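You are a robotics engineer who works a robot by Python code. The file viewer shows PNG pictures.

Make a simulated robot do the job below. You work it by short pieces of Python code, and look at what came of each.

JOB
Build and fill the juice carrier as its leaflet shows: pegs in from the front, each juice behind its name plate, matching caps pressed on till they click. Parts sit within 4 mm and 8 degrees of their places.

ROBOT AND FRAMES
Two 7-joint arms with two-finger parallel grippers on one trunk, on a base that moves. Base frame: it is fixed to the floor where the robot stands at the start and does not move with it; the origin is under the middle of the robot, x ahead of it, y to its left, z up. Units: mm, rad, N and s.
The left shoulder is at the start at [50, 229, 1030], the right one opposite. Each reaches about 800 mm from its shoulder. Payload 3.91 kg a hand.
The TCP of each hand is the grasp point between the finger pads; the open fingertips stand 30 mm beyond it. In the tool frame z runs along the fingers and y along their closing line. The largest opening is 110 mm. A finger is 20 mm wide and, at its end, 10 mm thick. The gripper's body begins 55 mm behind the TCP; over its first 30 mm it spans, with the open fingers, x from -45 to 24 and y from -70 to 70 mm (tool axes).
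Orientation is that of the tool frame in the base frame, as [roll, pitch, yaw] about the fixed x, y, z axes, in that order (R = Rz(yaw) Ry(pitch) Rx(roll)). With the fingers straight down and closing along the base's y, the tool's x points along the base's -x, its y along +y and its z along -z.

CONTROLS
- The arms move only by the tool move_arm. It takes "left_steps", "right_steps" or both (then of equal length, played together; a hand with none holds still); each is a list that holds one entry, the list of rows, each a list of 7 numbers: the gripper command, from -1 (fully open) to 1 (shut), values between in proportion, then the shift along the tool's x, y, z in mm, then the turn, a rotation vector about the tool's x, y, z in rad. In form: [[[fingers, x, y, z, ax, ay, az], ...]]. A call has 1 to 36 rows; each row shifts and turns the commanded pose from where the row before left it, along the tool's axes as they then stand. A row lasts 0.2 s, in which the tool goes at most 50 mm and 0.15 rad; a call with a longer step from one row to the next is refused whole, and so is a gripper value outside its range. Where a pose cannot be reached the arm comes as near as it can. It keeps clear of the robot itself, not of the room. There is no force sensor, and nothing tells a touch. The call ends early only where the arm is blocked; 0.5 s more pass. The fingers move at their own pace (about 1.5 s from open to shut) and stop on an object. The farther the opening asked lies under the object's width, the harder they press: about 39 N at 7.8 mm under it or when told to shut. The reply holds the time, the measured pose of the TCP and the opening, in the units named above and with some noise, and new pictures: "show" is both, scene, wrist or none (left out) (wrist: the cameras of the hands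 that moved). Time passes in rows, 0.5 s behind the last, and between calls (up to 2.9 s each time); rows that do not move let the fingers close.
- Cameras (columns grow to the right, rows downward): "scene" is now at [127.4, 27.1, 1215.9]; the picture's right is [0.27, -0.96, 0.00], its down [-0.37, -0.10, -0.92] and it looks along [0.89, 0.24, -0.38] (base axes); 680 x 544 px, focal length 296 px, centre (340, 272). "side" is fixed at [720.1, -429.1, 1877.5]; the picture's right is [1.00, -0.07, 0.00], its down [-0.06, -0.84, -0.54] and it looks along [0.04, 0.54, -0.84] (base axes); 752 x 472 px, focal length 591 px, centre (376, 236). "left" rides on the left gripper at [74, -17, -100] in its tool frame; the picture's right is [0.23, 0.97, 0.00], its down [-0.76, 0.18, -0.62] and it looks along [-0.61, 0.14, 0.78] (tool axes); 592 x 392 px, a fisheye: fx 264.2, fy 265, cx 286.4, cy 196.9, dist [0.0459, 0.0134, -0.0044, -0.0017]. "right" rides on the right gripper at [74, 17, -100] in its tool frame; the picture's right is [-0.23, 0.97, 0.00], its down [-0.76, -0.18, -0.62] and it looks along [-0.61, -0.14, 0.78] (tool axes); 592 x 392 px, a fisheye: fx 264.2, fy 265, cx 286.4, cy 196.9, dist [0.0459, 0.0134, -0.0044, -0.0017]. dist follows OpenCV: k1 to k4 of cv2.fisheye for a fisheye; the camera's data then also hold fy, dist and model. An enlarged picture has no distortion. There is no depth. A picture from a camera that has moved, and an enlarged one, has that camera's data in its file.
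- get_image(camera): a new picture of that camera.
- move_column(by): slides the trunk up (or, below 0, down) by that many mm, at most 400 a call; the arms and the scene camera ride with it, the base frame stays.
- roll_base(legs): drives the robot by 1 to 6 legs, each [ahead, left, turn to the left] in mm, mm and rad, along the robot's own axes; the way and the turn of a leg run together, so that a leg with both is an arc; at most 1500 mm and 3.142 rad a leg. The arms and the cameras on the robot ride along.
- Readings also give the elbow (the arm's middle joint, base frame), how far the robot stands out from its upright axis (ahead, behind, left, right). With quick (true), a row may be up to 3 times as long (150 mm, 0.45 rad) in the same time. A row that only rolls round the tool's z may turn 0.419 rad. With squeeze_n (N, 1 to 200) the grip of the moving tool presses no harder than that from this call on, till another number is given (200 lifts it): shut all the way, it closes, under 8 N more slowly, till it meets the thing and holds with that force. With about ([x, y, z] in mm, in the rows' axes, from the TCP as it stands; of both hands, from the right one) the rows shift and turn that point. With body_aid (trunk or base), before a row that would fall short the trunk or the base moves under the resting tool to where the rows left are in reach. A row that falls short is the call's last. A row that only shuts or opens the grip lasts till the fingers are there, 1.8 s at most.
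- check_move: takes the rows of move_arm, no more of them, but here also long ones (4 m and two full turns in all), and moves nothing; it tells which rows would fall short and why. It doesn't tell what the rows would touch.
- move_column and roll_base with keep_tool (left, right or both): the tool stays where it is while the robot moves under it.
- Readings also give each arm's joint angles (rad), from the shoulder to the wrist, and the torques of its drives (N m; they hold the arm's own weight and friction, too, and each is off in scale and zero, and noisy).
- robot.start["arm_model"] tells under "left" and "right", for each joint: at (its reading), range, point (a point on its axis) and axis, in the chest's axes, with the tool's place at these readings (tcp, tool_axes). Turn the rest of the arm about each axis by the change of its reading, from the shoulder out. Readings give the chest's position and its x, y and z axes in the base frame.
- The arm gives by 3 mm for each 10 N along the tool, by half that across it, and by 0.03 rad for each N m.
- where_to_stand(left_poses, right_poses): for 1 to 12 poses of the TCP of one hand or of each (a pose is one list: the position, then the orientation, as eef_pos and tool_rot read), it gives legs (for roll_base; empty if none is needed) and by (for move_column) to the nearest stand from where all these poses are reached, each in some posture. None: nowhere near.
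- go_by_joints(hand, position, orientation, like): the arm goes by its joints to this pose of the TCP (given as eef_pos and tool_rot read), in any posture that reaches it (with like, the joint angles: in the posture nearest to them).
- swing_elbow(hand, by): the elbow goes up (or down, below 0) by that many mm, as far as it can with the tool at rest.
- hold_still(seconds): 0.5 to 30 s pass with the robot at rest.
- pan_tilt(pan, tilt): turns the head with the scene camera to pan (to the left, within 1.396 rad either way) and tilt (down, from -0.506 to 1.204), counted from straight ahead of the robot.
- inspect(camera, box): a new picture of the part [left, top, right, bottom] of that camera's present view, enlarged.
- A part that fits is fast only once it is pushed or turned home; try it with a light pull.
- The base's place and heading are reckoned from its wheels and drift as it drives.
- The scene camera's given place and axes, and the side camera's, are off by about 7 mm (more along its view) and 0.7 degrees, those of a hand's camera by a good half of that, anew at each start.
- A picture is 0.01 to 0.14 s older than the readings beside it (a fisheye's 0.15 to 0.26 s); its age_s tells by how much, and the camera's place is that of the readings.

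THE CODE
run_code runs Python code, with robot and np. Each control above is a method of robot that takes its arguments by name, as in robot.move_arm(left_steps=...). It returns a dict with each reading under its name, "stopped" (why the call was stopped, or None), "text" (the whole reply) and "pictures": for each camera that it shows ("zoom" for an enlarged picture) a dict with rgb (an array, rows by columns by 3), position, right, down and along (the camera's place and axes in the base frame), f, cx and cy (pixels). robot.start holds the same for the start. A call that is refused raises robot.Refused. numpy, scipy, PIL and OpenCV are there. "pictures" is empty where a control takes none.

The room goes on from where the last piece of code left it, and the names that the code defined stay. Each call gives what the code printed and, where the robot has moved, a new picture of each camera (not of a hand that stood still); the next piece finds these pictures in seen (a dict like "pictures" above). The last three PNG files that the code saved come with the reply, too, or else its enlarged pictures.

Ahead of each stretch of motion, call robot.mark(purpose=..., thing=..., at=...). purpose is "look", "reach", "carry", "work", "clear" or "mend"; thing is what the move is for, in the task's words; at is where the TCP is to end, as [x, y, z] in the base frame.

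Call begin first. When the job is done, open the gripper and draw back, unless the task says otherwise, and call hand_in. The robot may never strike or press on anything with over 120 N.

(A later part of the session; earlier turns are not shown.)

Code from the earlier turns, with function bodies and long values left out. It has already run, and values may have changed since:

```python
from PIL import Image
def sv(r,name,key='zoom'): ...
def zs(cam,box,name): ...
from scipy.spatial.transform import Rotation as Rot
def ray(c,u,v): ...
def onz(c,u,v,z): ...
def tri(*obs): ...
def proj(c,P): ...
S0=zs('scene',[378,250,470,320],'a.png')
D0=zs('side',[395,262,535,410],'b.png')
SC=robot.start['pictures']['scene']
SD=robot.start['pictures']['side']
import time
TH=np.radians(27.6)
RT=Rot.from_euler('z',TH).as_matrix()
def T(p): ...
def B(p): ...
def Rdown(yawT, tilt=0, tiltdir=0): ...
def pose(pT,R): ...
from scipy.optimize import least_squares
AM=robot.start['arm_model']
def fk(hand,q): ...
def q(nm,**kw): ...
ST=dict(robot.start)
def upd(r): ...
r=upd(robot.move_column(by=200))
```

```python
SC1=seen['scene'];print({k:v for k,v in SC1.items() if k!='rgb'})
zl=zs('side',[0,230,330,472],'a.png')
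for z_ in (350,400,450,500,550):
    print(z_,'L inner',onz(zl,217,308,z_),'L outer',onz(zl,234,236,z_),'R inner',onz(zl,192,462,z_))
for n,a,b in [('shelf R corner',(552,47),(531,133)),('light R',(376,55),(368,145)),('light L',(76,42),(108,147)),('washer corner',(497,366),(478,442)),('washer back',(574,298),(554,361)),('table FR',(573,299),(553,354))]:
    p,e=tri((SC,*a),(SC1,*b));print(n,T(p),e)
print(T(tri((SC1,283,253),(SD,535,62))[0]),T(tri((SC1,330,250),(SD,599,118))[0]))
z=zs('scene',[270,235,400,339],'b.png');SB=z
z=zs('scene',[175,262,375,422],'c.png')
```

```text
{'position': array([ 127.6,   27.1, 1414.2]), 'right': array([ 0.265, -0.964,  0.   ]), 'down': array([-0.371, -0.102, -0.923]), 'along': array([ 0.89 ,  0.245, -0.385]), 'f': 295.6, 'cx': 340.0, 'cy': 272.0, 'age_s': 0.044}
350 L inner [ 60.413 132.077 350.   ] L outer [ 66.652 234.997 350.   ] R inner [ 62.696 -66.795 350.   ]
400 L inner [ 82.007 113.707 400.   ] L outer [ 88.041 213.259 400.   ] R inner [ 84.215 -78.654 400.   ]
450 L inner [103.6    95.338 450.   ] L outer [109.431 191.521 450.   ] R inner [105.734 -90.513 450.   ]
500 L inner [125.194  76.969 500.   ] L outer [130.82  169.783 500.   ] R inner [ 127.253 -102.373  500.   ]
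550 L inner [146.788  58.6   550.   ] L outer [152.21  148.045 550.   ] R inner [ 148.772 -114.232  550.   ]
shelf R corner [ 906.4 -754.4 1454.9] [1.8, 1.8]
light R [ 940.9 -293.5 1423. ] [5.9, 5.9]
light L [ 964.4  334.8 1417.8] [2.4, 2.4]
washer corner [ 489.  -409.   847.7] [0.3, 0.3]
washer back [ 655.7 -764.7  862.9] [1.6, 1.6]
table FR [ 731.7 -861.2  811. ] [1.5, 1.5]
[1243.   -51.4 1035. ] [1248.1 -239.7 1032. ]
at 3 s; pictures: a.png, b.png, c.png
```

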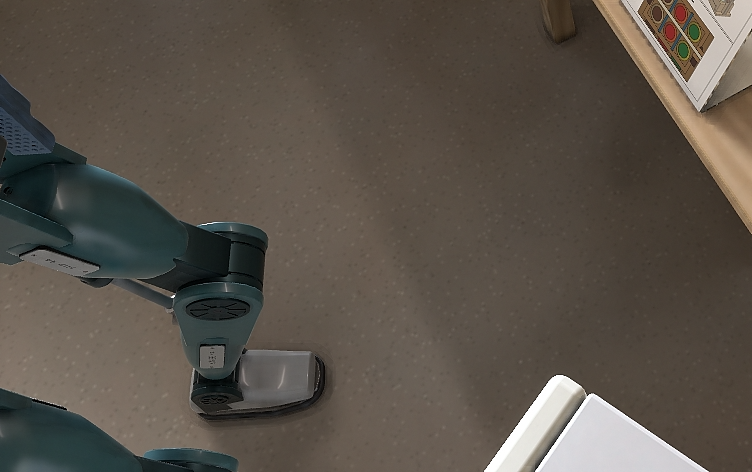

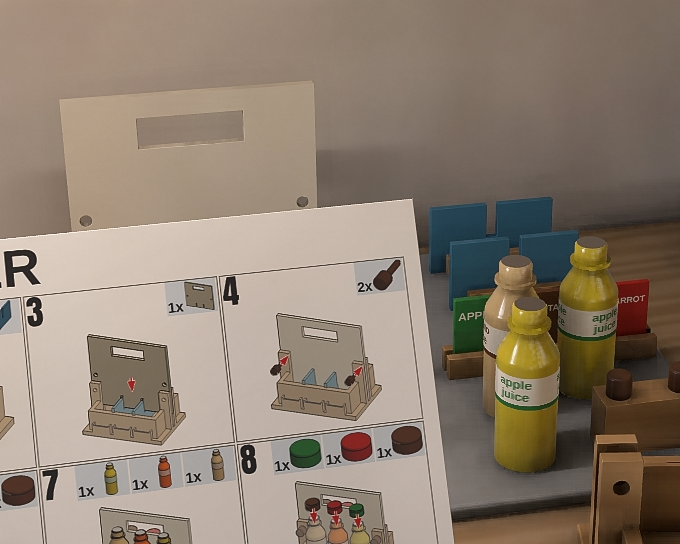

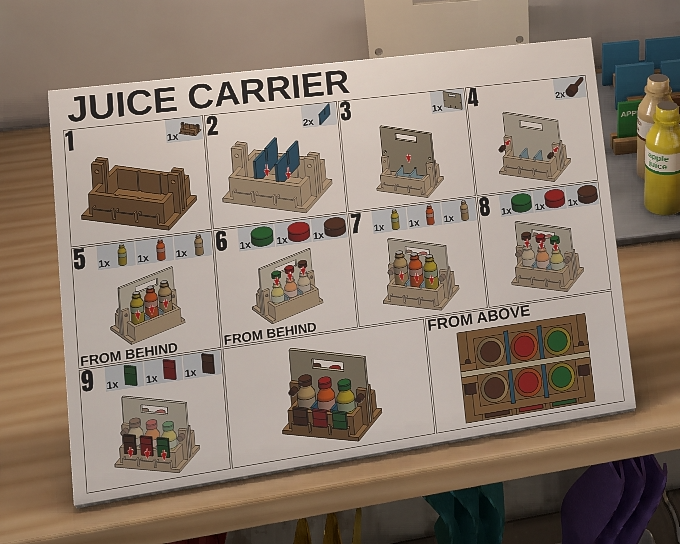

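```python
def rz(d): return Rot.from_euler('z',d,degrees=True).as_matrix()
def chest_of(u0,v0,hd,zc=1228): return B([u0,v0,zc]),RT@rz(hd)
def fkb(hand,q,ch):
    p,R,pts=fk(hand,q);return ch[1]@p+ch[0],ch[1]@R,pts@ch[1].T+ch[0]
def ik(hand,P,R,ch,q0,ez=None,w=0.02):
    lo,hi=np.array(AM[hand]['range']).T
    def f(q):
        p,Rr,pts=fkb(hand,q,ch)
        e=[*(p-P),*(200*Rot.from_matrix(Rr@R.T).as_rotvec())]
        if ez is not None: e.append(w*(pts[3][2]-ez))
        e+=list(0.05*(q-np.array(q0)))
        return np.array(e)
    s=least_squares(f,np.clip(q0,lo+1e-3,hi-1e-3),bounds=(lo,hi));
    p,Rr,pts=fkb(hand,s.x,ch)
    return s.x,float(np.linalg.norm(s.fun[:6])),pts
qn=np.array([1.5,1.2,-1.4,1.6,0,0,0.])
rng=np.random.default_rng(0)
def ikall(hand,P,R,ch,ez,n=12):
    lo,hi=np.array(AM[hand]['range']).T;out=[]
    for i in range(n):
        q_,e,pts=ik(hand,P,R,ch,rng.uniform(lo,hi),ez)
        if e<1.5 and not any(np.abs(q_-o[0]).max()<.2 for o in out): out.append((q_,e,pts))
    return out
ch1=chest_of(445,-165,-90);ch2=chest_of(445,-70,-90)
for nm,ch,p,R in [('travel',ch1,[865,-455,1150],Rdown(-90)),('div2',ch1,[1250,-360,918],Rdown(-90,10,-90)),('divplace',ch2,[800,-424,918],Rdown(-11)),('board',ch2,[1250,-143,1040],Rdown(-90)),('boardplace',ch2,[800,-424,1140],Rdown(-101))]:
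    print(nm)
    for q_,e,pts in ikall('left',B(p),R,ch,1260): print('  ',q_,round(e,1),T(pts[3]))
```

```text
travel
   [ 2.215 -0.401  1.765  2.145 -2.117 -1.333 -1.617] 0.3 [ 570.9 -451.7 1400.7]
   [-1.152  1.471  1.588  2.146 -1.36   1.955 -2.626] 0.0 [ 984.4 -204.8 1223.8]
   [ 1.053  1.734 -0.7    2.146 -1.301  1.823 -2.659] 0.0 [ 981.9 -189.8 1260. ]
   [ 1.053  1.734 -0.7    2.147  1.84  -1.823  0.483] 0.0 [ 981.9 -189.8 1260. ]
div2
   [ 1.624  1.533 -2.566  0.526 -0.515  1.098  1.858] 0.0 [ 983.3 -238.4 1212.5]
   [ 2.967  1.599  2.566  0.538 -0.73   1.122  1.91 ] 0.6 [ 983.5 -228.1 1205.8]
   [ 1.624  1.533 -2.566  0.527  2.625 -1.098 -1.283] 0.0 [ 983.3 -238.4 1212.5]
   [1.627 1.247 2.566 0.528 0.775 1.136 1.532] 0.1 [ 971.3 -304.1 1216.3]
   [ 1.626  1.247  2.566  0.528 -2.366 -1.136 -1.61 ] 0.1 [ 971.3 -304.2 1216.2]
divplace
   [ 2.017  1.256 -2.517  2.052 -1.697  1.05  -0.997] 0.0 [ 965.1 -223.7 1259.7]
   [ 2.016  1.256 -2.516  2.053  1.444 -1.05   2.145] 0.0 [ 965.1 -223.6 1259.5]
   [-1.121  1.887  0.62   2.052 -1.696  1.048 -0.997] 0.0 [ 965.  -223.9 1260.1]
   [ 1.853 -0.401  2.316  2.052 -1.524 -0.896 -0.188] 0.0 [ 566.4 -403.3 1296.1]
board
   [ 1.223  1.933 -1.528  0.811  1.855 -1.452 -1.136] 0.0 [ 971.   -34.7 1259.9]
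   [-1.152  2.007 -1.537  0.811 -1.989 -1.399 -1.906] 0.0 [ 963.4 -223.4 1273.2]
   [1.862 1.133 1.592 0.811 1.284 1.452 1.216] 0.0 [ 963.2 -228.6 1260.1]
   [ 1.22   1.933 -1.527  0.811 -1.283  1.451  2.005] 0.0 [ 971.   -34.8 1260.2]
   [-1.152  2.007 -1.538  0.811  1.154  1.399  1.236] 0.0 [ 963.4 -223.4 1273.2]
boardplace
   [ 2.044  1.385 -1.735  2.076 -1.346  1.791 -2.625] 0.0 [ 975.  -189.7 1260.1]
   [-1.094  1.757  1.403  2.076  1.795 -1.791  0.517] 0.0 [ 975.  -189.7 1260.2]
   [ 2.042  1.385 -1.733  2.076  1.795 -1.791  0.517] 0.0 [ 975.  -189.8 1260. ]
   [ 2.563 -0.401  2.319  2.076 -2.346 -1.061 -1.297] 0.1 [ 566.3 -290.6 1464.2]
   [-1.093  1.757  1.401  2.076 -1.346  1.791 -2.625] 0.0 [ 975.  -189.7 1260.3]
at 3 s; pictures: none, as the robot has not moved
```

```python
def leg_to(u,v,hd):
    x,y,a=ST['robot x, y, heading'];P=B([u,v,0])[:2]-[x,y]
    th=np.radians(hd)+TH-a
    d=np.array([[np.cos(a),np.sin(a)],[-np.sin(a),np.cos(a)]])@P
    V=np.eye(2) if abs(th)<1e-4 else np.array([[np.sin(th),-(1-np.cos(th))],[1-np.cos(th),np.sin(th)]])/th
    l=np.linalg.solve(V,d);return [float(l[0]),float(l[1]),float(th)]
def baseT():
    x,y,a=ST['robot x, y, heading'];return T([x,y,0])[:2],round(np.degrees(a-TH),2)
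lg=leg_to(390,-80,0);print(lg)
robot.mark(purpose='reach',thing='first divider: drive up to the table',at=[800,90,1360])
r=upd(robot.roll_base(legs=[lg]));print(r['text']);print(baseT())
z=zs('side',[40,130,480,472],'a.png');ZR=z
```

```text
[401.04481810306567, 12.726685905859878, 0.48371087355043496]
clock: 5.9
left_eef_pos: [615.8, 453.4, 1374.9]
left_tool_rot: [3.141, 0.001, -2.666]
left_gripper_width: 110.1
left_joint angles: [-0.344, 2.562, 0.951, 1.55, -0.634, 1.813, -2.381]
left_joint torques: [5.52, 3.59, 3.1, -3.91, 0.04, -0.01, 0.01]
left_elbow: [339.9, 521.3, 1475.2]
right_eef_pos: [794.8, 110.3, 1359.7]
right_tool_rot: [3.141, 0.001, -2.667]
right_gripper_width: 109.9
right_joint angles: [2.384, 0.696, -1.607, 1.592, -0.892, 2.014, -2.098]
right_joint torques: [7.85, -2.41, 4.29, -2.2, 0.05, -0.08, -0.12]
right_elbow: [765.1, -154.5, 1408.2]
trunk travel left (down, up): [-448.0, 55.0]
robot x, y, heading: [377.6, 110.7, 0.478]
stands out: [417.0, 295.0, 460.0, 476.0]
chest position: [380.0, 110.4, 1228.2]
chest axes: [[0.8895, 0.457, -0.0003], [-0.457, 0.8895, 0.0], [0.0002, 0.0001, 1.0]]
head pan, tilt: [0.269, 0.394]
(array([385.9, -76.8]), np.float64(-0.21))
at 6 s; pictures: scene, right, left, side, a.png
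```

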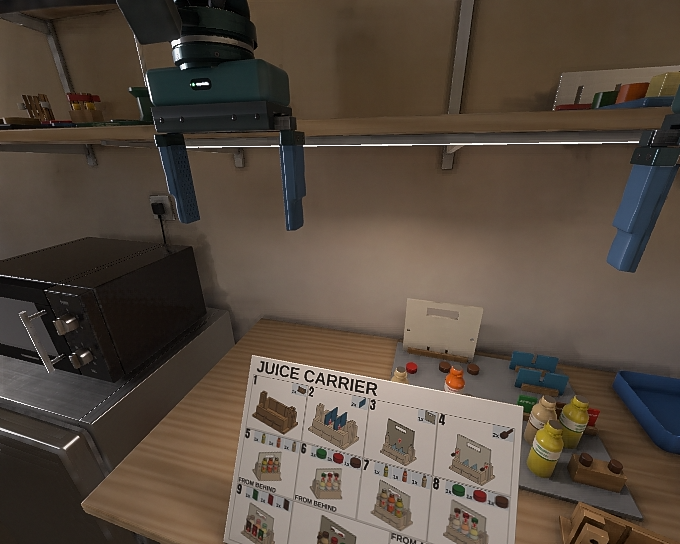

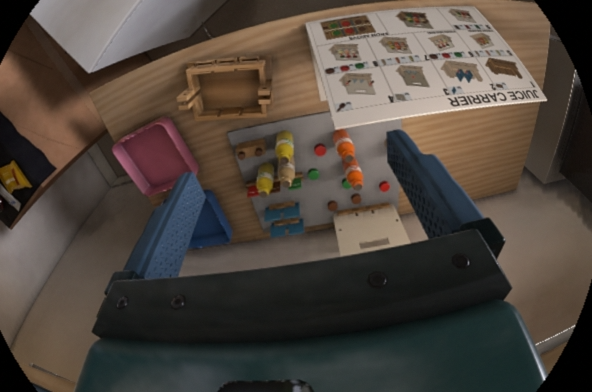

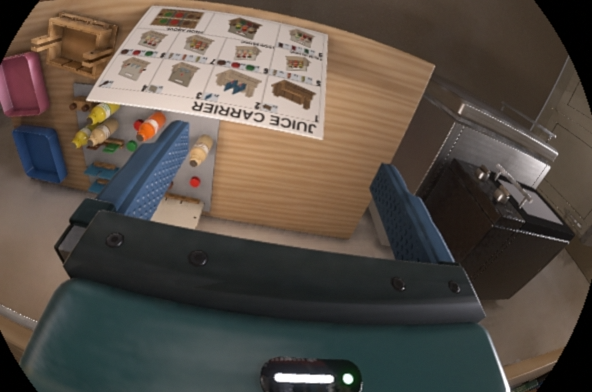

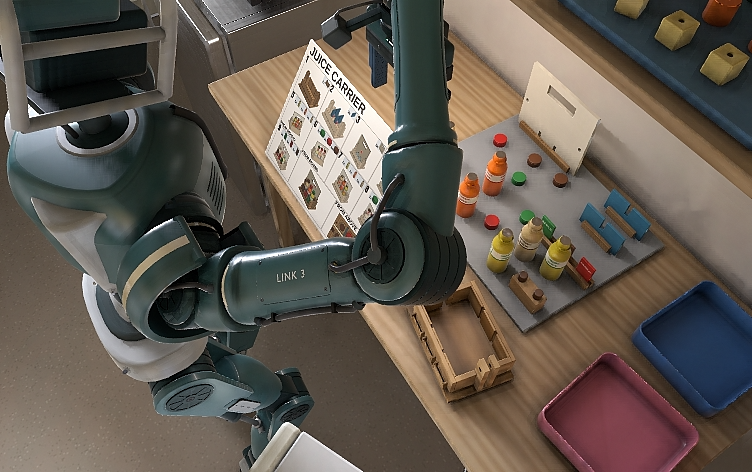

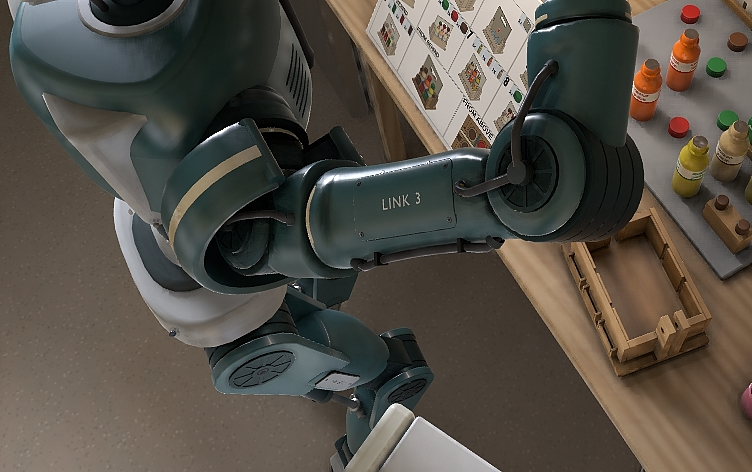

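```python
def chest(): return np.array(ST['chest position']),np.array(ST['chest axes']).T
def rob(p):
    c,R=chest();q_=R.T@(np.array(p)-c);q_[2]=p[2];return np.round(q_)
def ony(c,u,v,y):
    o,d=ray(c,u,v);cc,R=chest();n=R[:,1];t=(y-(o-cc)@n)/(d@n);return rob(o+t*d)
for n,p,ys in [('hip cap',(262,369),(-190,-210,-230)),('knee cap',(408,392),(-190,)),('thigh front',(345,318),(-141,)),('thigh front2',(312,306),(-141,)),('pelvis rear',(114,205),(0,50)),('pelvis side',(195,346),(-150,-190)),('pelvis front',(287,290),(-100,)),('chest front',(312,100),(0,-50)),('elbow',(516,175),(-450,-470)),('shoulder',(232,238),(-229,))]:
    print(n,[ony(ZR,*p,y) for y in ys])
for nm,pp in dict(div=pose([1250,-387,918],Rdown(90)),div1=pose([1184,-387,918],Rdown(90)),board=pose([1250,-143,1040],Rdown(90)),car=pose([800,-424,1020],Rdown(0))).items():
    r=robot.where_to_stand(right_poses=[pp]);print(nm,r['text'])
r=robot.check_move(right_steps=[[[-1,0,0,100,0,0,0]]]);print(r['text'])
RW0=seen['right']
z=zs('right',[160,40,420,260],'a.png');RZ0=z
```

```text
hip cap [array([ -52., -190.,  860.]), array([ -47., -210.,  906.]), array([ -42., -230.,  952.])]
knee cap [array([ 106., -190.,  478.])]
thigh front [array([  67., -141.,  766.])]
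thigh front2 [array([  35., -141.,  852.])]
pelvis rear [array([-107.,   -0., 1046.]), array([-120.,   50.,  980.])]
pelvis side [array([-104., -150.,  925.]), array([ -90., -190., 1003.])]
pelvis front [array([  16., -100.,  847.])]
chest front [array([ 147.,   -0., 1071.]), array([ 140.,  -50., 1135.])]
elbow [array([ 167., -450., 1517.]), array([ 155., -470., 1556.])]
shoulder [array([   8., -229., 1232.])]
div legs: None
by: None
div1 legs: [[150.0, 0.0, 0.0], [0.0, 0.0, 1.571]]
by: -300.0
board legs: [[75.0, 75.0, 0.0], [0.0, 0.0, 1.047]]
by: 0.0
car legs: []
by: 0.0
every row is in reach
at 6 s; pictures: scene, side, a.png
```

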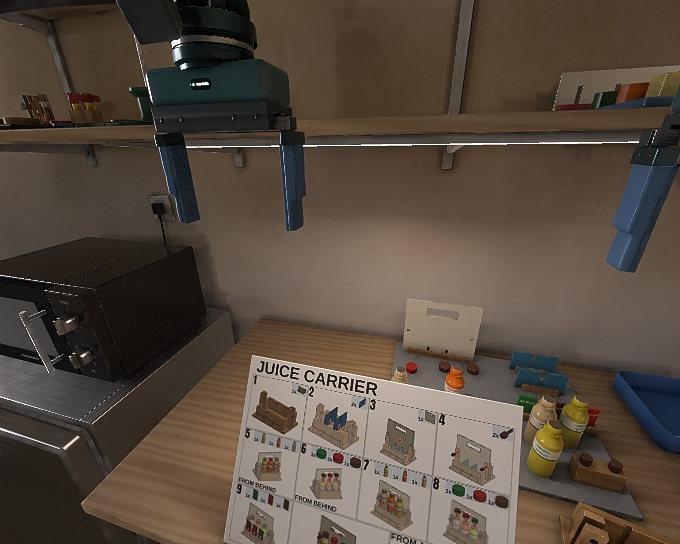

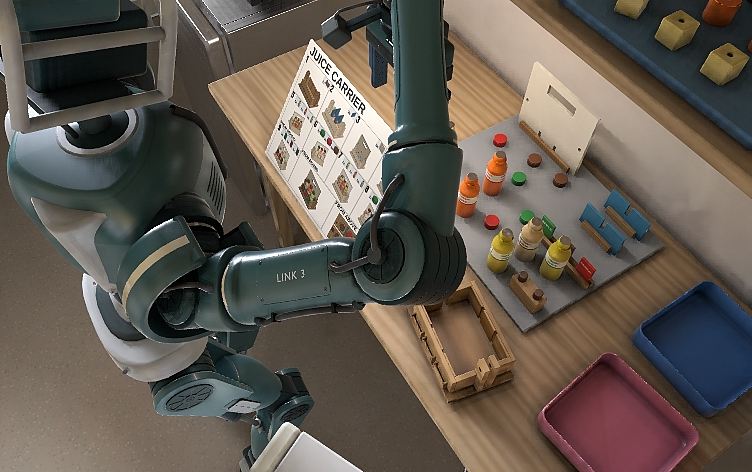

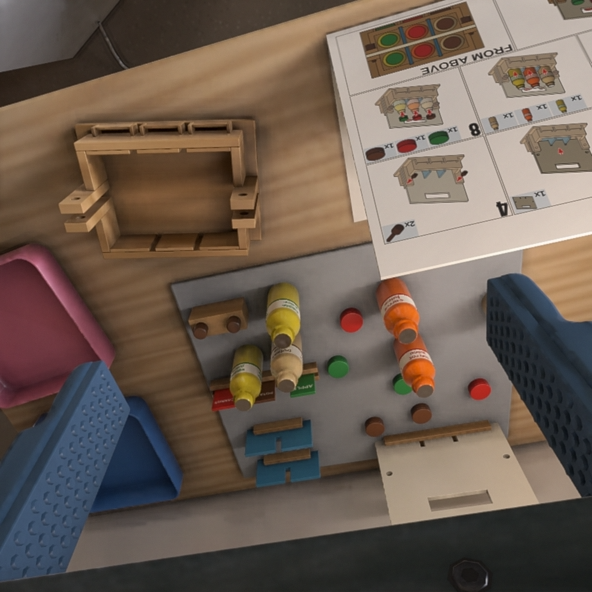

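```python
qR=np.array(ST['right_joint angles'])
def show(nm,ch,p,R,q0,ez,hand='right'):
    q_,e,pts=ik(hand,B(p),R,ch,q0,ez);print(f'{nm:14s}',q_,'err',round(e,1),'elbow',T(pts[3]),'sh',T(pts[1]));return q_
c0=chest_of(386,-77,0)
q1=show('view',c0,[780,-424,1080],Rdown(-11),qR,1250)
cF=chest_of(535,-130,25,1170)
for ps in (90,-90): show(f'div2 {ps}',cF,[1250,-387,918],Rdown(ps),q1,1170)
cC=chest_of(450,-100,5,1170)
for ps in (-11,169): show(f'place {ps}',cC,[800,-424,918],Rdown(ps),q1,1200)
cF2=chest_of(535,-40,25,1170)
for ps in (90,-90): show(f'board {ps}',cF2,[1250,-143,1000],Rdown(ps),q1,1220)
for ps in (79,-101): show(f'boardpl {ps}',cC,[800,-424,1100],Rdown(ps),q1,1260)
print([T(onz(SC,*p,40)) for p in [(204,460),(378,425)]],[T(onz(SC,*p,0)) for p in [(152,543),(500,430)]])
```

```text
view           [ 1.814  1.297 -1.71   1.989 -1.473  1.631 -2.26 ] err 0.0 elbow [ 536.5 -599.1 1250. ] sh [ 436. -306. 1228.]
div2 90        [ 1.955  1.044 -2.566  1.595 -2.149  0.774 -3.002] err 151.9 elbow [ 932.6 -487.  1216.4] sh [ 677.1 -316.4 1170. ]
div2 -90       [ 1.607  0.914 -1.952  0.768 -1.297  1.345 -1.316] err 0.0 elbow [ 961.1 -442.3 1170. ] sh [ 677.1 -316.4 1170. ]
place -11      [ 2.295  1.458 -2.566  2.232 -1.682  1.31  -2.113] err 0.0 elbow [ 591.6 -625.5 1187.6] sh [ 519.8 -323.8 1170. ]
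place 169      [ 1.894  0.176 -2.566  2.513 -2.139  1.423 -3.002] err 230.8 elbow [ 819.  -341.4 1251.5] sh [ 519.8 -323.8 1170. ]
board 90       [ 2.155  0.738 -2.566  1.638 -1.76   0.865 -3.002] err 138.2 elbow [ 949.2 -320.8 1286.6] sh [ 677.1 -226.4 1170. ]
board -90      [ 1.802  0.634 -2.09   0.781 -1.168  1.445 -1.062] err 0.0 elbow [ 980.3 -272.3 1219.9] sh [ 677.1 -226.4 1170. ]
boardpl 79     [ 1.557  1.27  -1.064  2.346 -1.297  2.007 -3.002] err 92.7 elbow [ 653.4 -604.1 1178.3] sh [ 519.8 -323.8 1170. ]
boardpl -101   [ 2.902  1.369 -2.566  2.168 -1.219  1.727 -0.586] err 0.0 elbow [ 579.5 -621.2 1236.7] sh [ 519.8 -323.8 1170. ]
[array([1045.4,  335.5,   40. ]), array([1052.8, -415.1,   40. ])] [array([808.9, 459.8,   0. ]), array([ 937.6, -977.6,    0. ])]
at 6 s; pictures: none, as the robot has not moved
```

```python
from scipy.spatial.transform import Slerp
def cur(hand='right'):
    return np.array(ST[hand+'_eef_pos'],float),Rot.from_euler('xyz',ST[hand+'_tool_rot']).as_matrix()
GR={'left':-1.,'right':-1.}
def gw(w): return float(np.clip(1-2*w/110.,-1,1))
def plan(wps,hand='right',v=40,w=0.13,rad=40,n=None,start=None,acc=3):
    """wps: list of (P base, R, grip or None[, corner radius[, speed]]) -> list of (P,R,g)"""
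    P0,R0=start or cur(hand)
    Ps=[P0]+[np.array(x[0],float) for x in wps];Rs=[R0]+[x[1] for x in wps];gs=[GR[hand]]
    for x in wps: gs.append(gs[-1] if x[2] is None else x[2])
    rads=[0]+[(x[3] if len(x)>3 and x[3] is not None else rad) for x in wps];rads[-1]=0
    vs=[(x[4] if len(x)>4 else v) for x in wps]
    m=len(wps);L=[np.linalg.norm(Ps[i+1]-Ps[i]) for i in range(m)]
    def at(s):
        i=min(int(s),m-1);t=s-i
        return Ps[i]*(1-t)+Ps[i+1]*t,Rs[i]@Rot.from_rotvec(t*Rot.from_matrix(Rs[i].T@Rs[i+1]).as_rotvec()).as_matrix(),gs[i]*(1-t)+gs[i+1]*t
    ss=np.linspace(0,m,200*m+1);D=[list(at(s)) for s in ss]
    for k in range(1,m):
        a=min(rads[k]/max(L[k-1],1e-6),.5);b=min(rads[k]/max(L[k],1e-6),.5)
        if rads[k]<=0: continue
        pa,pb=at(k-a)[0],at(k+b)[0]
        for j,s in enumerate(ss):
            if k-a<s<k+b:
                t=.5*(s-(k-a))/a if s<k else .5+.5*(s-k)/b
                D[j][0]=(1-t)**2*pa+2*t*(1-t)*Ps[k]+t*t*pb
    dt=[max(np.linalg.norm(D[j+1][0]-D[j][0])/vs[min(int(ss[j]+1e-9),m-1)],Rot.from_matrix(D[j][1].T@D[j+1][1]).magnitude()/w,1e-6) for j in range(len(D)-1)]
    tt=np.r_[0,np.cumsum(dt)];tot=tt[-1]
    N=n or max(1,int(np.ceil(tot+min(acc-1,tot*.7))))
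    sp=np.array([min(1,(i+1)/acc,(N-i)/acc) for i in range(N)]);sp=np.cumsum(sp)/sp.sum()*tot
    out=[]
    for t in sp:
        j=min(np.searchsorted(tt,t-1e-9),len(D)-1);j0=max(j-1,0);f=0 if j==j0 else (t-tt[j0])/(tt[j]-tt[j0])
        out.append((D[j0][0]*(1-f)+D[j][0]*f,D[j0][1]@Rot.from_rotvec(f*Rot.from_matrix(D[j0][1].T@D[j][1]).as_rotvec()).as_matrix(),D[j][2]))
    return out
def rows(tr,hand='right',start=None):
    P,R=start or cur(hand);o=[]
    for p,r,g in tr:
        o.append([float(g),*map(float,R.T@(p-P)),*map(float,Rot.from_matrix(R.T@r).as_rotvec())]);P,R=p,r
    return o
def status(hand='right'):
    P,R=cur(hand);print(hand,'t',ST['clock'],'TCP',T(P),'z-axis',RT.T@R[:,2],'x-axis',RT.T@R[:,0],'w',ST[hand+'_gripper_width'],'\n  q',ST[hand+'_joint angles'],'elbow',T(ST[hand+'_elbow']),'chest z',ST['chest position'][2],'\n  tq',ST[hand+'_joint torques'],'stopped',ST.get('stopped'))
def go(wps,hand='right',sq=None,check=True,**kw):
    tr=plan(wps,hand,**kw);rw=rows(tr,hand)
    for i in range(0,len(rw),36):
        a={hand+'_steps':[rw[i:i+36]]}
        if check:
            c=robot.check_move(**a)['text']
            if 'every row is in reach' not in c: print('NOT MOVED:',c);return None
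        if sq: a['squeeze_n']=sq
        r=upd(robot.move_arm(**a));GR[hand]=rw[i:i+36][-1][0]
        if r['stopped']: print(r['text']);break
    status(hand);print('  rows',len(rw),'miss',np.round(RT.T@(cur(hand)[0]-tr[-1][0]),1),'rot',np.round(np.degrees(RT.T@Rot.from_matrix(cur(hand)[1]@tr[-1][1].T).as_rotvec()),2));return r
c,Rc=chest()
trR=plan([(B([785,-424,1085]),Rdown(-11),None)])
PL=Rc@np.array([235,390,0])+c;PL[2]=1230
trL=plan([(PL,cur('left')[1],None)],'left',n=len(trR))
a=dict(left_steps=[rows(trL,'left')],right_steps=[rows(trR)])
print(len(trR),np.abs(np.array(a['right_steps'][0])).max(0));c=robot.check_move(**a)['text'];print(c)
if 'every row' in c:
    robot.mark(purpose='reach',thing='first divider (passing over the carrier)',at=list(B([785,-424,1085])))
    r=upd(robot.move_arm(**a));status('left');status()
```

```text
10 [ 1.     6.433 19.088 34.336  0.     0.     0.023]
every row is in reach
left t 8.8 TCP [ 627.3  309.3 1230.7] z-axis [ 0.001  0.001 -1.   ] x-axis [-1.     0.006 -0.001] w 110.1 
  q [0.874, 1.815, -0.206, 2.197, -1.0, 1.998, -2.52] elbow [ 397.2  453.7 1286.7] chest z 1227.4 
  tq [1.78, 7.73, 3.46, -2.16, -0.08, -0.16, -0.05] stopped None
right t 8.8 TCP [ 784.3 -424.2 1084.4] z-axis [-0.005  0.    -1.   ] x-axis [-0.982  0.188  0.005] w 109.9 
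  q [2.094, 1.248, -2.028, 1.963, -1.401, 1.553, -2.283] elbow [ 538.  -593.2 1277.4] chest z 1227.4 
  tq [6.81, -3.79, 5.8, 0.32, -0.07, -0.08, -0.16] stopped None
at 9 s; pictures: scene, right, left, side
```

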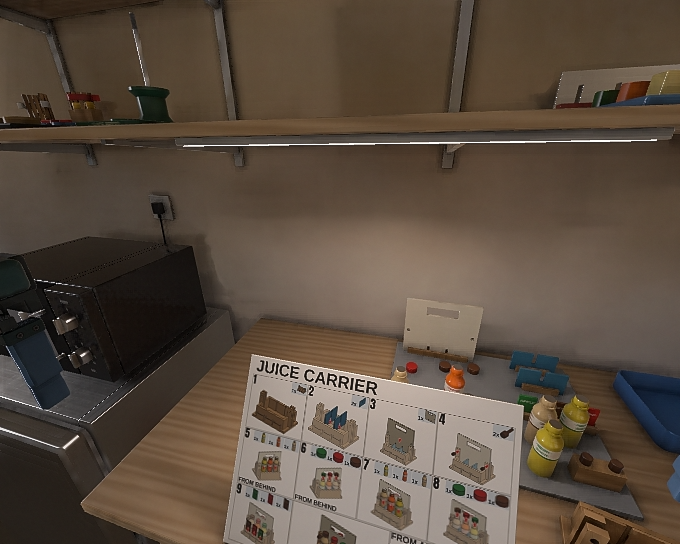

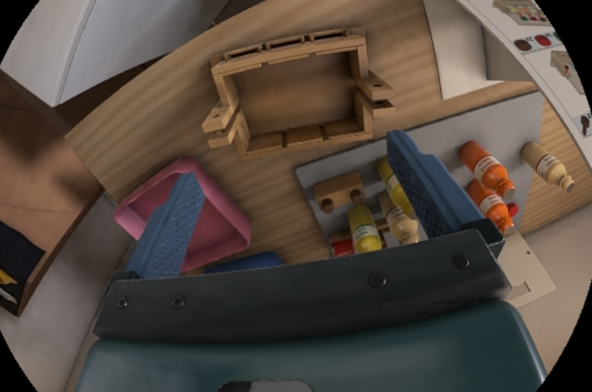

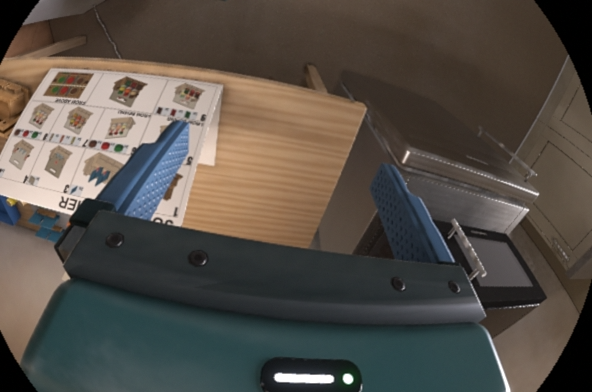

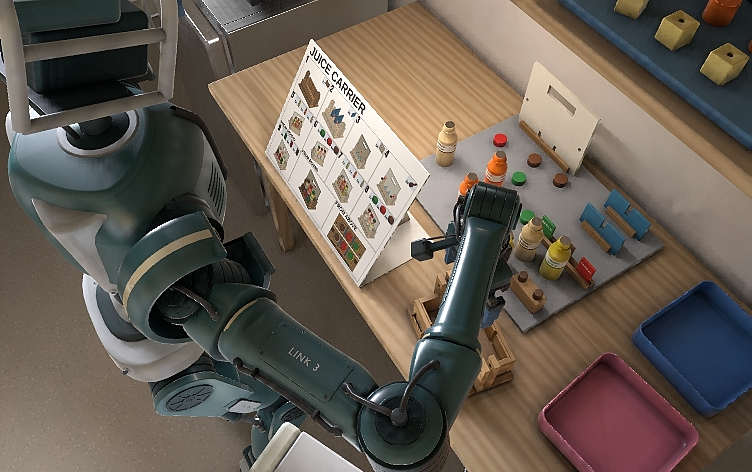

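```python
robot.mark(purpose='look',thing='carrier and parts (head only)',at=list(cur()[0]))
r=upd(robot.pan_tilt(pan=-0.6,tilt=0.8))
import pickle
def shot(cam,box,name=None):
    r=robot.inspect(camera=cam,box=[int(round(x)) for x in box]);z=dict(r['pictures']['zoom']);z['cam']=cam
    z['tcp']=cur('left' if cam=='left' else 'right');z['box']=box
    if name: Image.fromarray(z['rgb']).save(name)
    return z
H1=shot('right',[195,0,405,180],'a.png');print({k:v for k,v in H1.items() if k!='rgb'},H1['rgb'].shape)
print(robot.get_image(camera='right').keys())
SC2=r['pictures']['scene']
print(proj(SC2,B([800,-424,890])))
pc=proj(SC2,B([800,-424,890]))[0]
S2=shot('scene',[pc[0]-75,pc[1]-60,pc[0]+75,pc[1]+60],'b.png')
```

```text
{'position': array([ 817. ,  -16.1, 1183.2]), 'right': array([-0.064,  0.998, -0.001]), 'down': array([0.784, 0.051, 0.619]), 'along': array([ 0.618,  0.039, -0.785]), 'f': 590.3, 'cx': 253.0, 'cy': 595.0, 'age_s': 0.207, 'cam': 'right', 'tcp': (array([ 891.6,  -12.7, 1084.3]), array([[-0.957, -0.288, -0.005],
       [-0.288,  0.957, -0.002],
       [ 0.005, -0.001, -1.   ]])), 'box': [195, 0, 405, 180]} (592, 592, 3)
dict_keys(['stopped', 'text', 'taken', 'pictures'])
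[[370.616 287.427]]
at 10 s; pictures: scene, side, a.png, b.png
```

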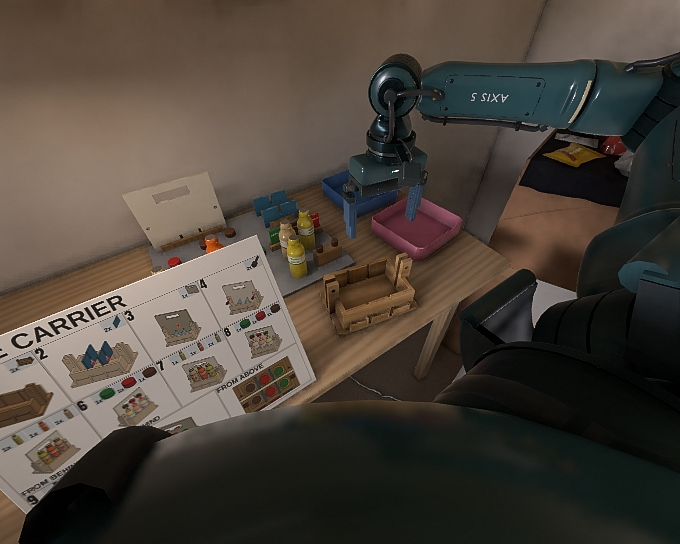

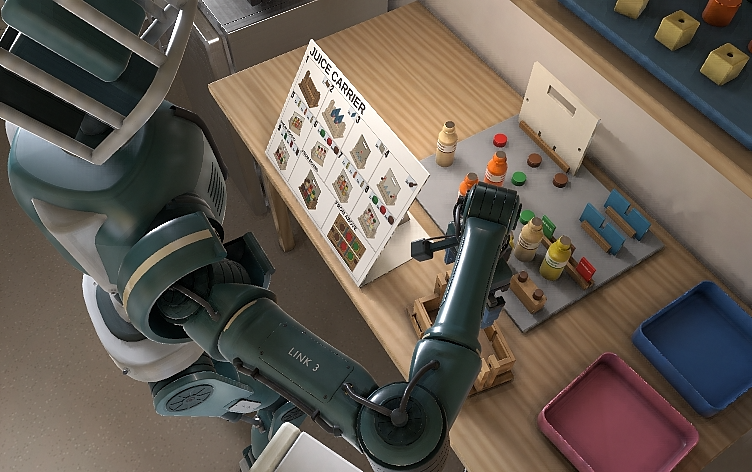

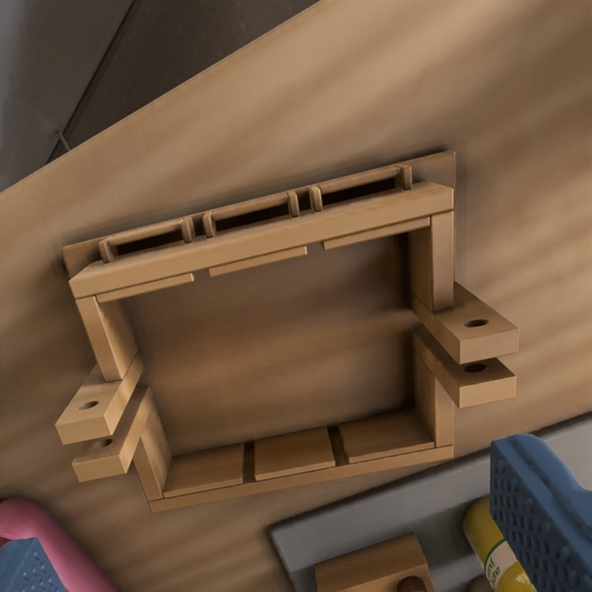

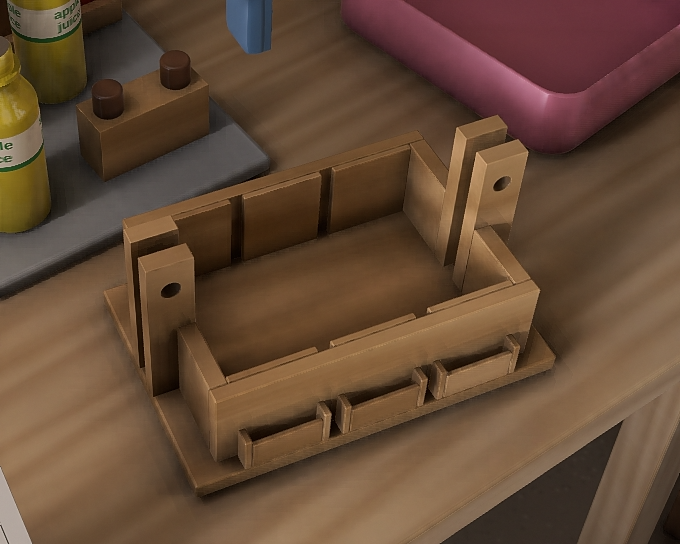

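```python
H1a=shot('right',[196,45,306,160],'a.png');H1b=shot('right',[290,20,400,145],'b.png')
S2b=shot('scene',[314,245,428,336],'c.png')
print(H1a['f'],H1b['f'],S2b['f'])
```

```text
1145.1 958.4 1763.1
at 10 s; pictures: a.png, b.png, c.png
```

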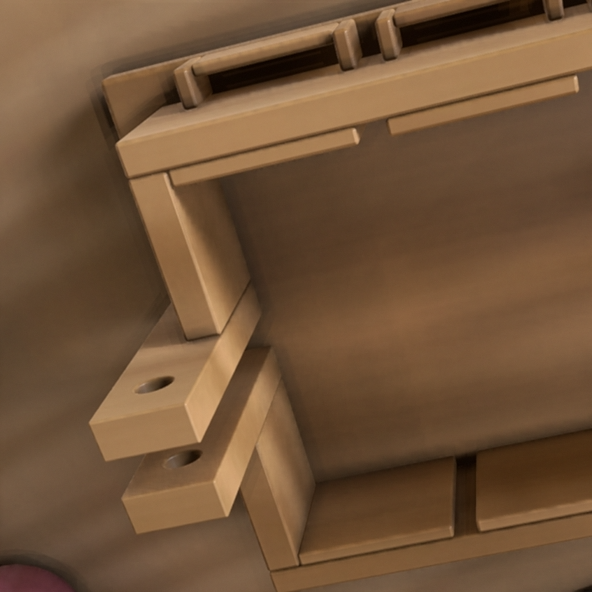

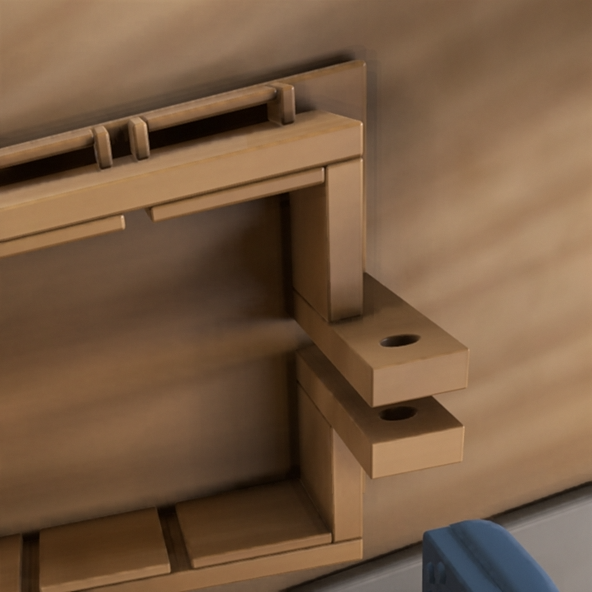

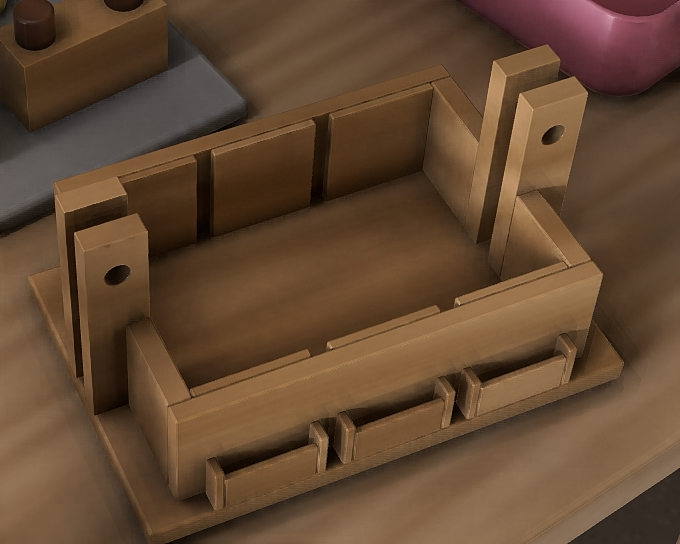

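```python
DIM=dict(Wb=97,Df=72,Db=66,Wo=84,Wi=75,Af=65,Afi=56,Ab=61,Abi=56,Hw=50,Wp0=73,Wp1=97,s=5,sp=15,Hp=95,bh=86,zh=76,bs=26,ws=4,Al=52,Hl=49)
def P3(e,D): return np.array(eval(e,{},D),float)
def camfix(c,x):
    """mount correction x (dx,dy,dz in camera axes, rotvec in camera axes)"""
    M=np.stack([c['right'],c['down'],c['along']],1);U,_,Vt=np.linalg.svd(M);M=U@Vt
    M2_=M@Rot.from_rotvec(x[3:]).as_matrix();d={k:v for k,v in c.items()}
    d['position']=np.array(c['position'])+M@x[:3];d['right'],d['down'],d['along']=M2_.T;return d
OBS=[]  # (shot, camname, epoch, expr, uv)
def add(c,cam,ep,d):
    for e,uv in d.items(): OBS.append((c,cam,ep,e,np.array(uv,float)))
add(H1a,'right',1,{'-Df,-Wb,0':(105,77),'-Af,-Wo,Hw':(117,143),'-Afi,-Wo,Hw':(129,179),'-Afi,-Wi,Hw':(167,171),'-sp,-Wp1,Hp':(89,423),'-sp,-Wp0,Hp':(186,404),'-s,-Wp0,Hp':(200,442),'-s,-Wp1,Hp':(106,461),'s,-Wp1,Hp':(122,497),'s,-Wp0,Hp':(214,480),'sp,-Wp0,Hp':(228,516),'sp,-Wp1,Hp':(137,533),'-sp,-bh,zh':(154,385),'s,-bh,zh':(182,459),'-Al,-bs-ws,Hl':(359,141),'-Al,-bs+ws,Hl':(392,135),'-Al,bs-ws,Hl':(579,91),'Abi,-Wo,Hw':(270,571),'Abi,-Wi,Hw':(300,566),'Al,-bs-ws,0':(455,457),'Al,-bs+ws,0':(476,452),'Al,-bs-ws,Hl':(453,528),'Al,-bs+ws,Hl':(477,523)})
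add(H1b,'right',1,{'-Df,Wb,0':(365,61),'-Af,Wo,Hw':(363,123),'-Afi,Wo,Hw':(363,157),'-Afi,Wi,Hw':(326,165),'-sp,Wp0,Hp':(373,368),'-sp,Wp1,Hp':(468,348),'-s,Wp1,Hp':(467,388),'-s,Wp0,Hp':(373,406),'s,Wp0,Hp':(372,443),'s,Wp1,Hp':(464,426),'sp,Wp1,Hp':(462,461),'sp,Wp0,Hp':(372,477),'-sp,bh,zh':(400,341),'s,bh,zh':(398,413),'Ab,Wo,Hw':(362,558),'Abi,Wo,Hw':(362,538),'Abi,Wi,Hw':(333,543),'-Al,bs-ws,Hl':(125,228),'-Al,bs+ws,Hl':(155,222),'Al,bs-ws,0':(156,508),'Al,bs+ws,0':(175,505),'Al,bs-ws,Hl':(170,567),'Al,bs+ws,Hl':(192,562)})
add(S2b,'scene',1,{'-Df,Wb,0':(148,538),'-Df,-Wb,0':(623,364),'Db,Wb,0':(28,277),'-Af,Wo,Hw':(177,419),'-Af,-Wo,Hw':(602,275),'Ab,-Wo,Hw':(443,65),'Ab,Wo,Hw':(55,183),'-sp,Wp1,Hp':(83,251),'-sp,Wp0,Hp':(147,231),'-s,Wp0,Hp':(137,213),'-s,Wp1,Hp':(74,232),'-sp,-Wp0,Hp':(532,108),'-sp,-Wp1,Hp':(587,92),'-s,-Wp1,Hp':(574,77),'-s,-Wp0,Hp':(520,93),'s,-Wp0,Hp':(506,77),'s,-Wp1,Hp':(560,60),'sp,-Wp1,Hp':(548,45),'sp,-Wp0,Hp':(493,60),'s,Wp1,Hp':(64,211),'s,Wp0,Hp':(126,193),'sp,Wp0,Hp':(117,176),'-sp,bh,zh':(117,274),'-sp,-bh,zh':(553,135),'-sp,Wp1,0':(95,414),'-Af,Wo,0':(178,499)})
add(S0,'scene',0,{'-Df,Wb,0':(91,402),'-Df,-Wb,0':(639,392),'-Af,Wo,Hw':(133,264),'-Af,-Wo,Hw':(612,257),'Ab,-Wo,Hw':(498,130),'-sp,bh,zh':(109,140),'-sp,-bh,zh':(582,135),'-sp,Wp1,Hp':(75,95),'-sp,-Wp1,Hp':(621,89),'-sp,Wp0,Hp':(142,95),'-sp,Wp1,0':(67,328),'-Af,Wo,0':(126,386),'Db,Wb,0':(38,247)})
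add(D0,'side',0,{'-Df,Wb,0':(189,146),'-Df,-Wb,0':(320,444),'-Af,Wo,Hw':(215,122),'-Af,-Wo,Hw':(333,387),'Ab,-Wo,Hw':(538,313),'Ab,Wo,Hw':(406,59),'-sp,bh,zh':(292,71),'-sp,-bh,zh':(424,344),'-sp,Wp1,Hp':(286,41),'-sp,-Wp1,Hp':(434,344),'Db,-Wb,0':(532,366),'-sp,-Wp1,0':(413,410)})
CAL={'right':np.zeros(6),'scene':np.zeros(6),'side':np.zeros(6),'left':np.zeros(6)}
SIG={'right':(3,.005),'scene':(5,.009),'side':(5,.009),'left':(3,.005)}
EP={0:np.array([*B([800,-424,0])[:2],np.radians(16.3)])};EP[1]=EP[0].copy();Z0=[845.]
def CW(p,ep):
    x,y,a=EP[ep];return np.atleast_2d(p)@Rot.from_euler('z',a).as_matrix().T+[x,y,Z0[0]] if np.ndim(p)>1 else Rot.from_euler('z',a).as_matrix()@np.array(p,float)+[x,y,Z0[0]]
def WC(p,ep):
    x,y,a=EP[ep];return (np.array(p,float)-[x,y,Z0[0]])@Rot.from_euler('z',a).as_matrix()
EXTRA=[]
def ba(free_dim=True,verbose=True):
    dk=list(DIM) if free_dim else [];ck=[k for k in CAL];ek=list(EP)
    x0=np.r_[[DIM[k] for k in dk],np.concatenate([CAL[k] for k in ck]),np.concatenate([EP[k] for k in ek]),Z0]
    D0_=dict(DIM);comp={o[3]:compile(o[3],'e','eval') for o in OBS}
    groups={}
    for o in OBS: groups.setdefault(id(o[0]),[]).append(o)
    def setx(x):
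        i=0
        for k in dk: DIM[k]=x[i];i+=1
        for k in ck: CAL[k]=x[i:i+6].copy();i+=6
        for k in ek: EP[k]=x[i:i+3].copy();i+=3
        Z0[0]=x[i]
    def f(x,det=False):
        setx(x);res=[];dd=[]
        for g in groups.values():
            c,cam,ep=g[0][:3];cc=camfix(c,CAL[cam]);P=CW(np.array([P3(comp[o[3]],DIM) for o in g]),ep)
            e=proj(cc,P)-np.array([o[4] for o in g]);
            dist=np.linalg.norm(P.mean(0)-cc['position']);k=1/np.hypot(1.,0.25*cc['f']/dist)
            res.append(k*e.ravel());dd.append((cam,ep,g,e))
            # the reading's own noise is folded into the weights
        if det: return dd
        for k in ck: res.append(CAL[k]/np.repeat(SIG[k],3))
        res.append([(DIM[k]-D0_[k])/20 for k in dk])
        if 0 in EP and 1 in EP: res.append((EP[0]-EP[1])/[6,6,.01])
        for fn in EXTRA: res.append(fn())
        return np.concatenate(res)
    s=least_squares(f,x0,loss='soft_l1',f_scale=2,x_scale='jac');setx(s.x)
    if verbose:
        for cam,ep,g,e in f(s.x,True):
            n=np.linalg.norm(e,axis=1);print(cam,ep,len(g),'rms',round(float(np.sqrt((n**2).mean())),2),[(g[i][3],np.round(e[i],1).tolist()) for i in np.where(n>3.5)[0]])
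        print({k:round(float(v),1) for k,v in DIM.items()})
        for k in ck: print(k,CAL[k][:3],np.degrees(CAL[k][3:]))
        for k in ek: print('ep',k,T([*EP[k][:2],Z0[0]]),round(np.degrees(EP[k][2]-TH),2))
ba()
```

```text
right 1 23 rms 1.33 [('-Df,-Wb,0', [-3.7, 2.6])]
right 1 23 rms 0.96 []
scene 1 26 rms 1.53 [('-Df,Wb,0', [3.8, -2.6])]
scene 0 13 rms 1.69 [('-sp,Wp1,Hp', [4.3, 0.9])]
side 0 12 rms 2.28 [('-sp,-Wp1,Hp', [2.7, 6.4])]
{'Wb': 97.8, 'Df': 70.3, 'Db': 60.0, 'Wo': 84.3, 'Wi': 75.1, 'Af': 60.9, 'Afi': 53.3, 'Ab': 60.1, 'Abi': 53.0, 'Hw': 49.2, 'Wp0': 75.3, 'Wp1': 98.2, 's': 4.8, 'sp': 14.0, 'Hp': 94.4, 'bh': 86.9, 'zh': 76.8, 'bs': 25.5, 'ws': 3.7, 'Al': 50.0, 'Hl': 49.8}
right [ 0.245  0.002 -0.711] [ 0.446 -0.32   0.167]
scene [  1.921   2.828 -13.911] [-0.409 -0.318  0.541]
side [3.11  1.532 4.788] [ 0.407 -0.506  0.331]
left [-0.  0. -0.] [ 0. -0. -0.]
ep 0 [ 802.9 -413.5  839.2] -11.77
ep 1 [ 806.4 -420.4  839.2] -12.57
at 10 s; pictures: none, as the robot has not moved
```

```python
for nm,pp in dict(div=pose([1250,-387,918],Rdown(-90)),div1=pose([1184,-387,918],Rdown(-90)),u1140=pose([1140,-387,918],Rdown(-90)),u1100=pose([1100,-387,918],Rdown(-90)),board=pose([1250,-143,1000],Rdown(-90))).items():
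    r=robot.where_to_stand(right_poses=[pp]);print(nm,r['text'].replace('\n',' '))
ZR2=shot('side',[120,300,330,472],'a.png')
SM=shot('scene',[240,175,345,259],'b.png')
r=robot.get_image(camera='left');LW=r['pictures']['left']
print(ST['stands out'])
```

```text
div legs: None by: None
div1 legs: [[150.0, 0.0, 0.0], [0.0, 0.0, 1.571]] by: -300.0
u1140 legs: [[150.0, 0.0, 0.0]] by: -100.0
u1100 legs: [[150.0, 0.0, 0.0]] by: -100.0
board legs: [[75.0, 75.0, 0.0], [0.0, 0.0, 1.047]] by: 0.0
[449.0, 295.0, 600.0, 585.0]
at 10 s; pictures: scene, side, a.png, b.png
```

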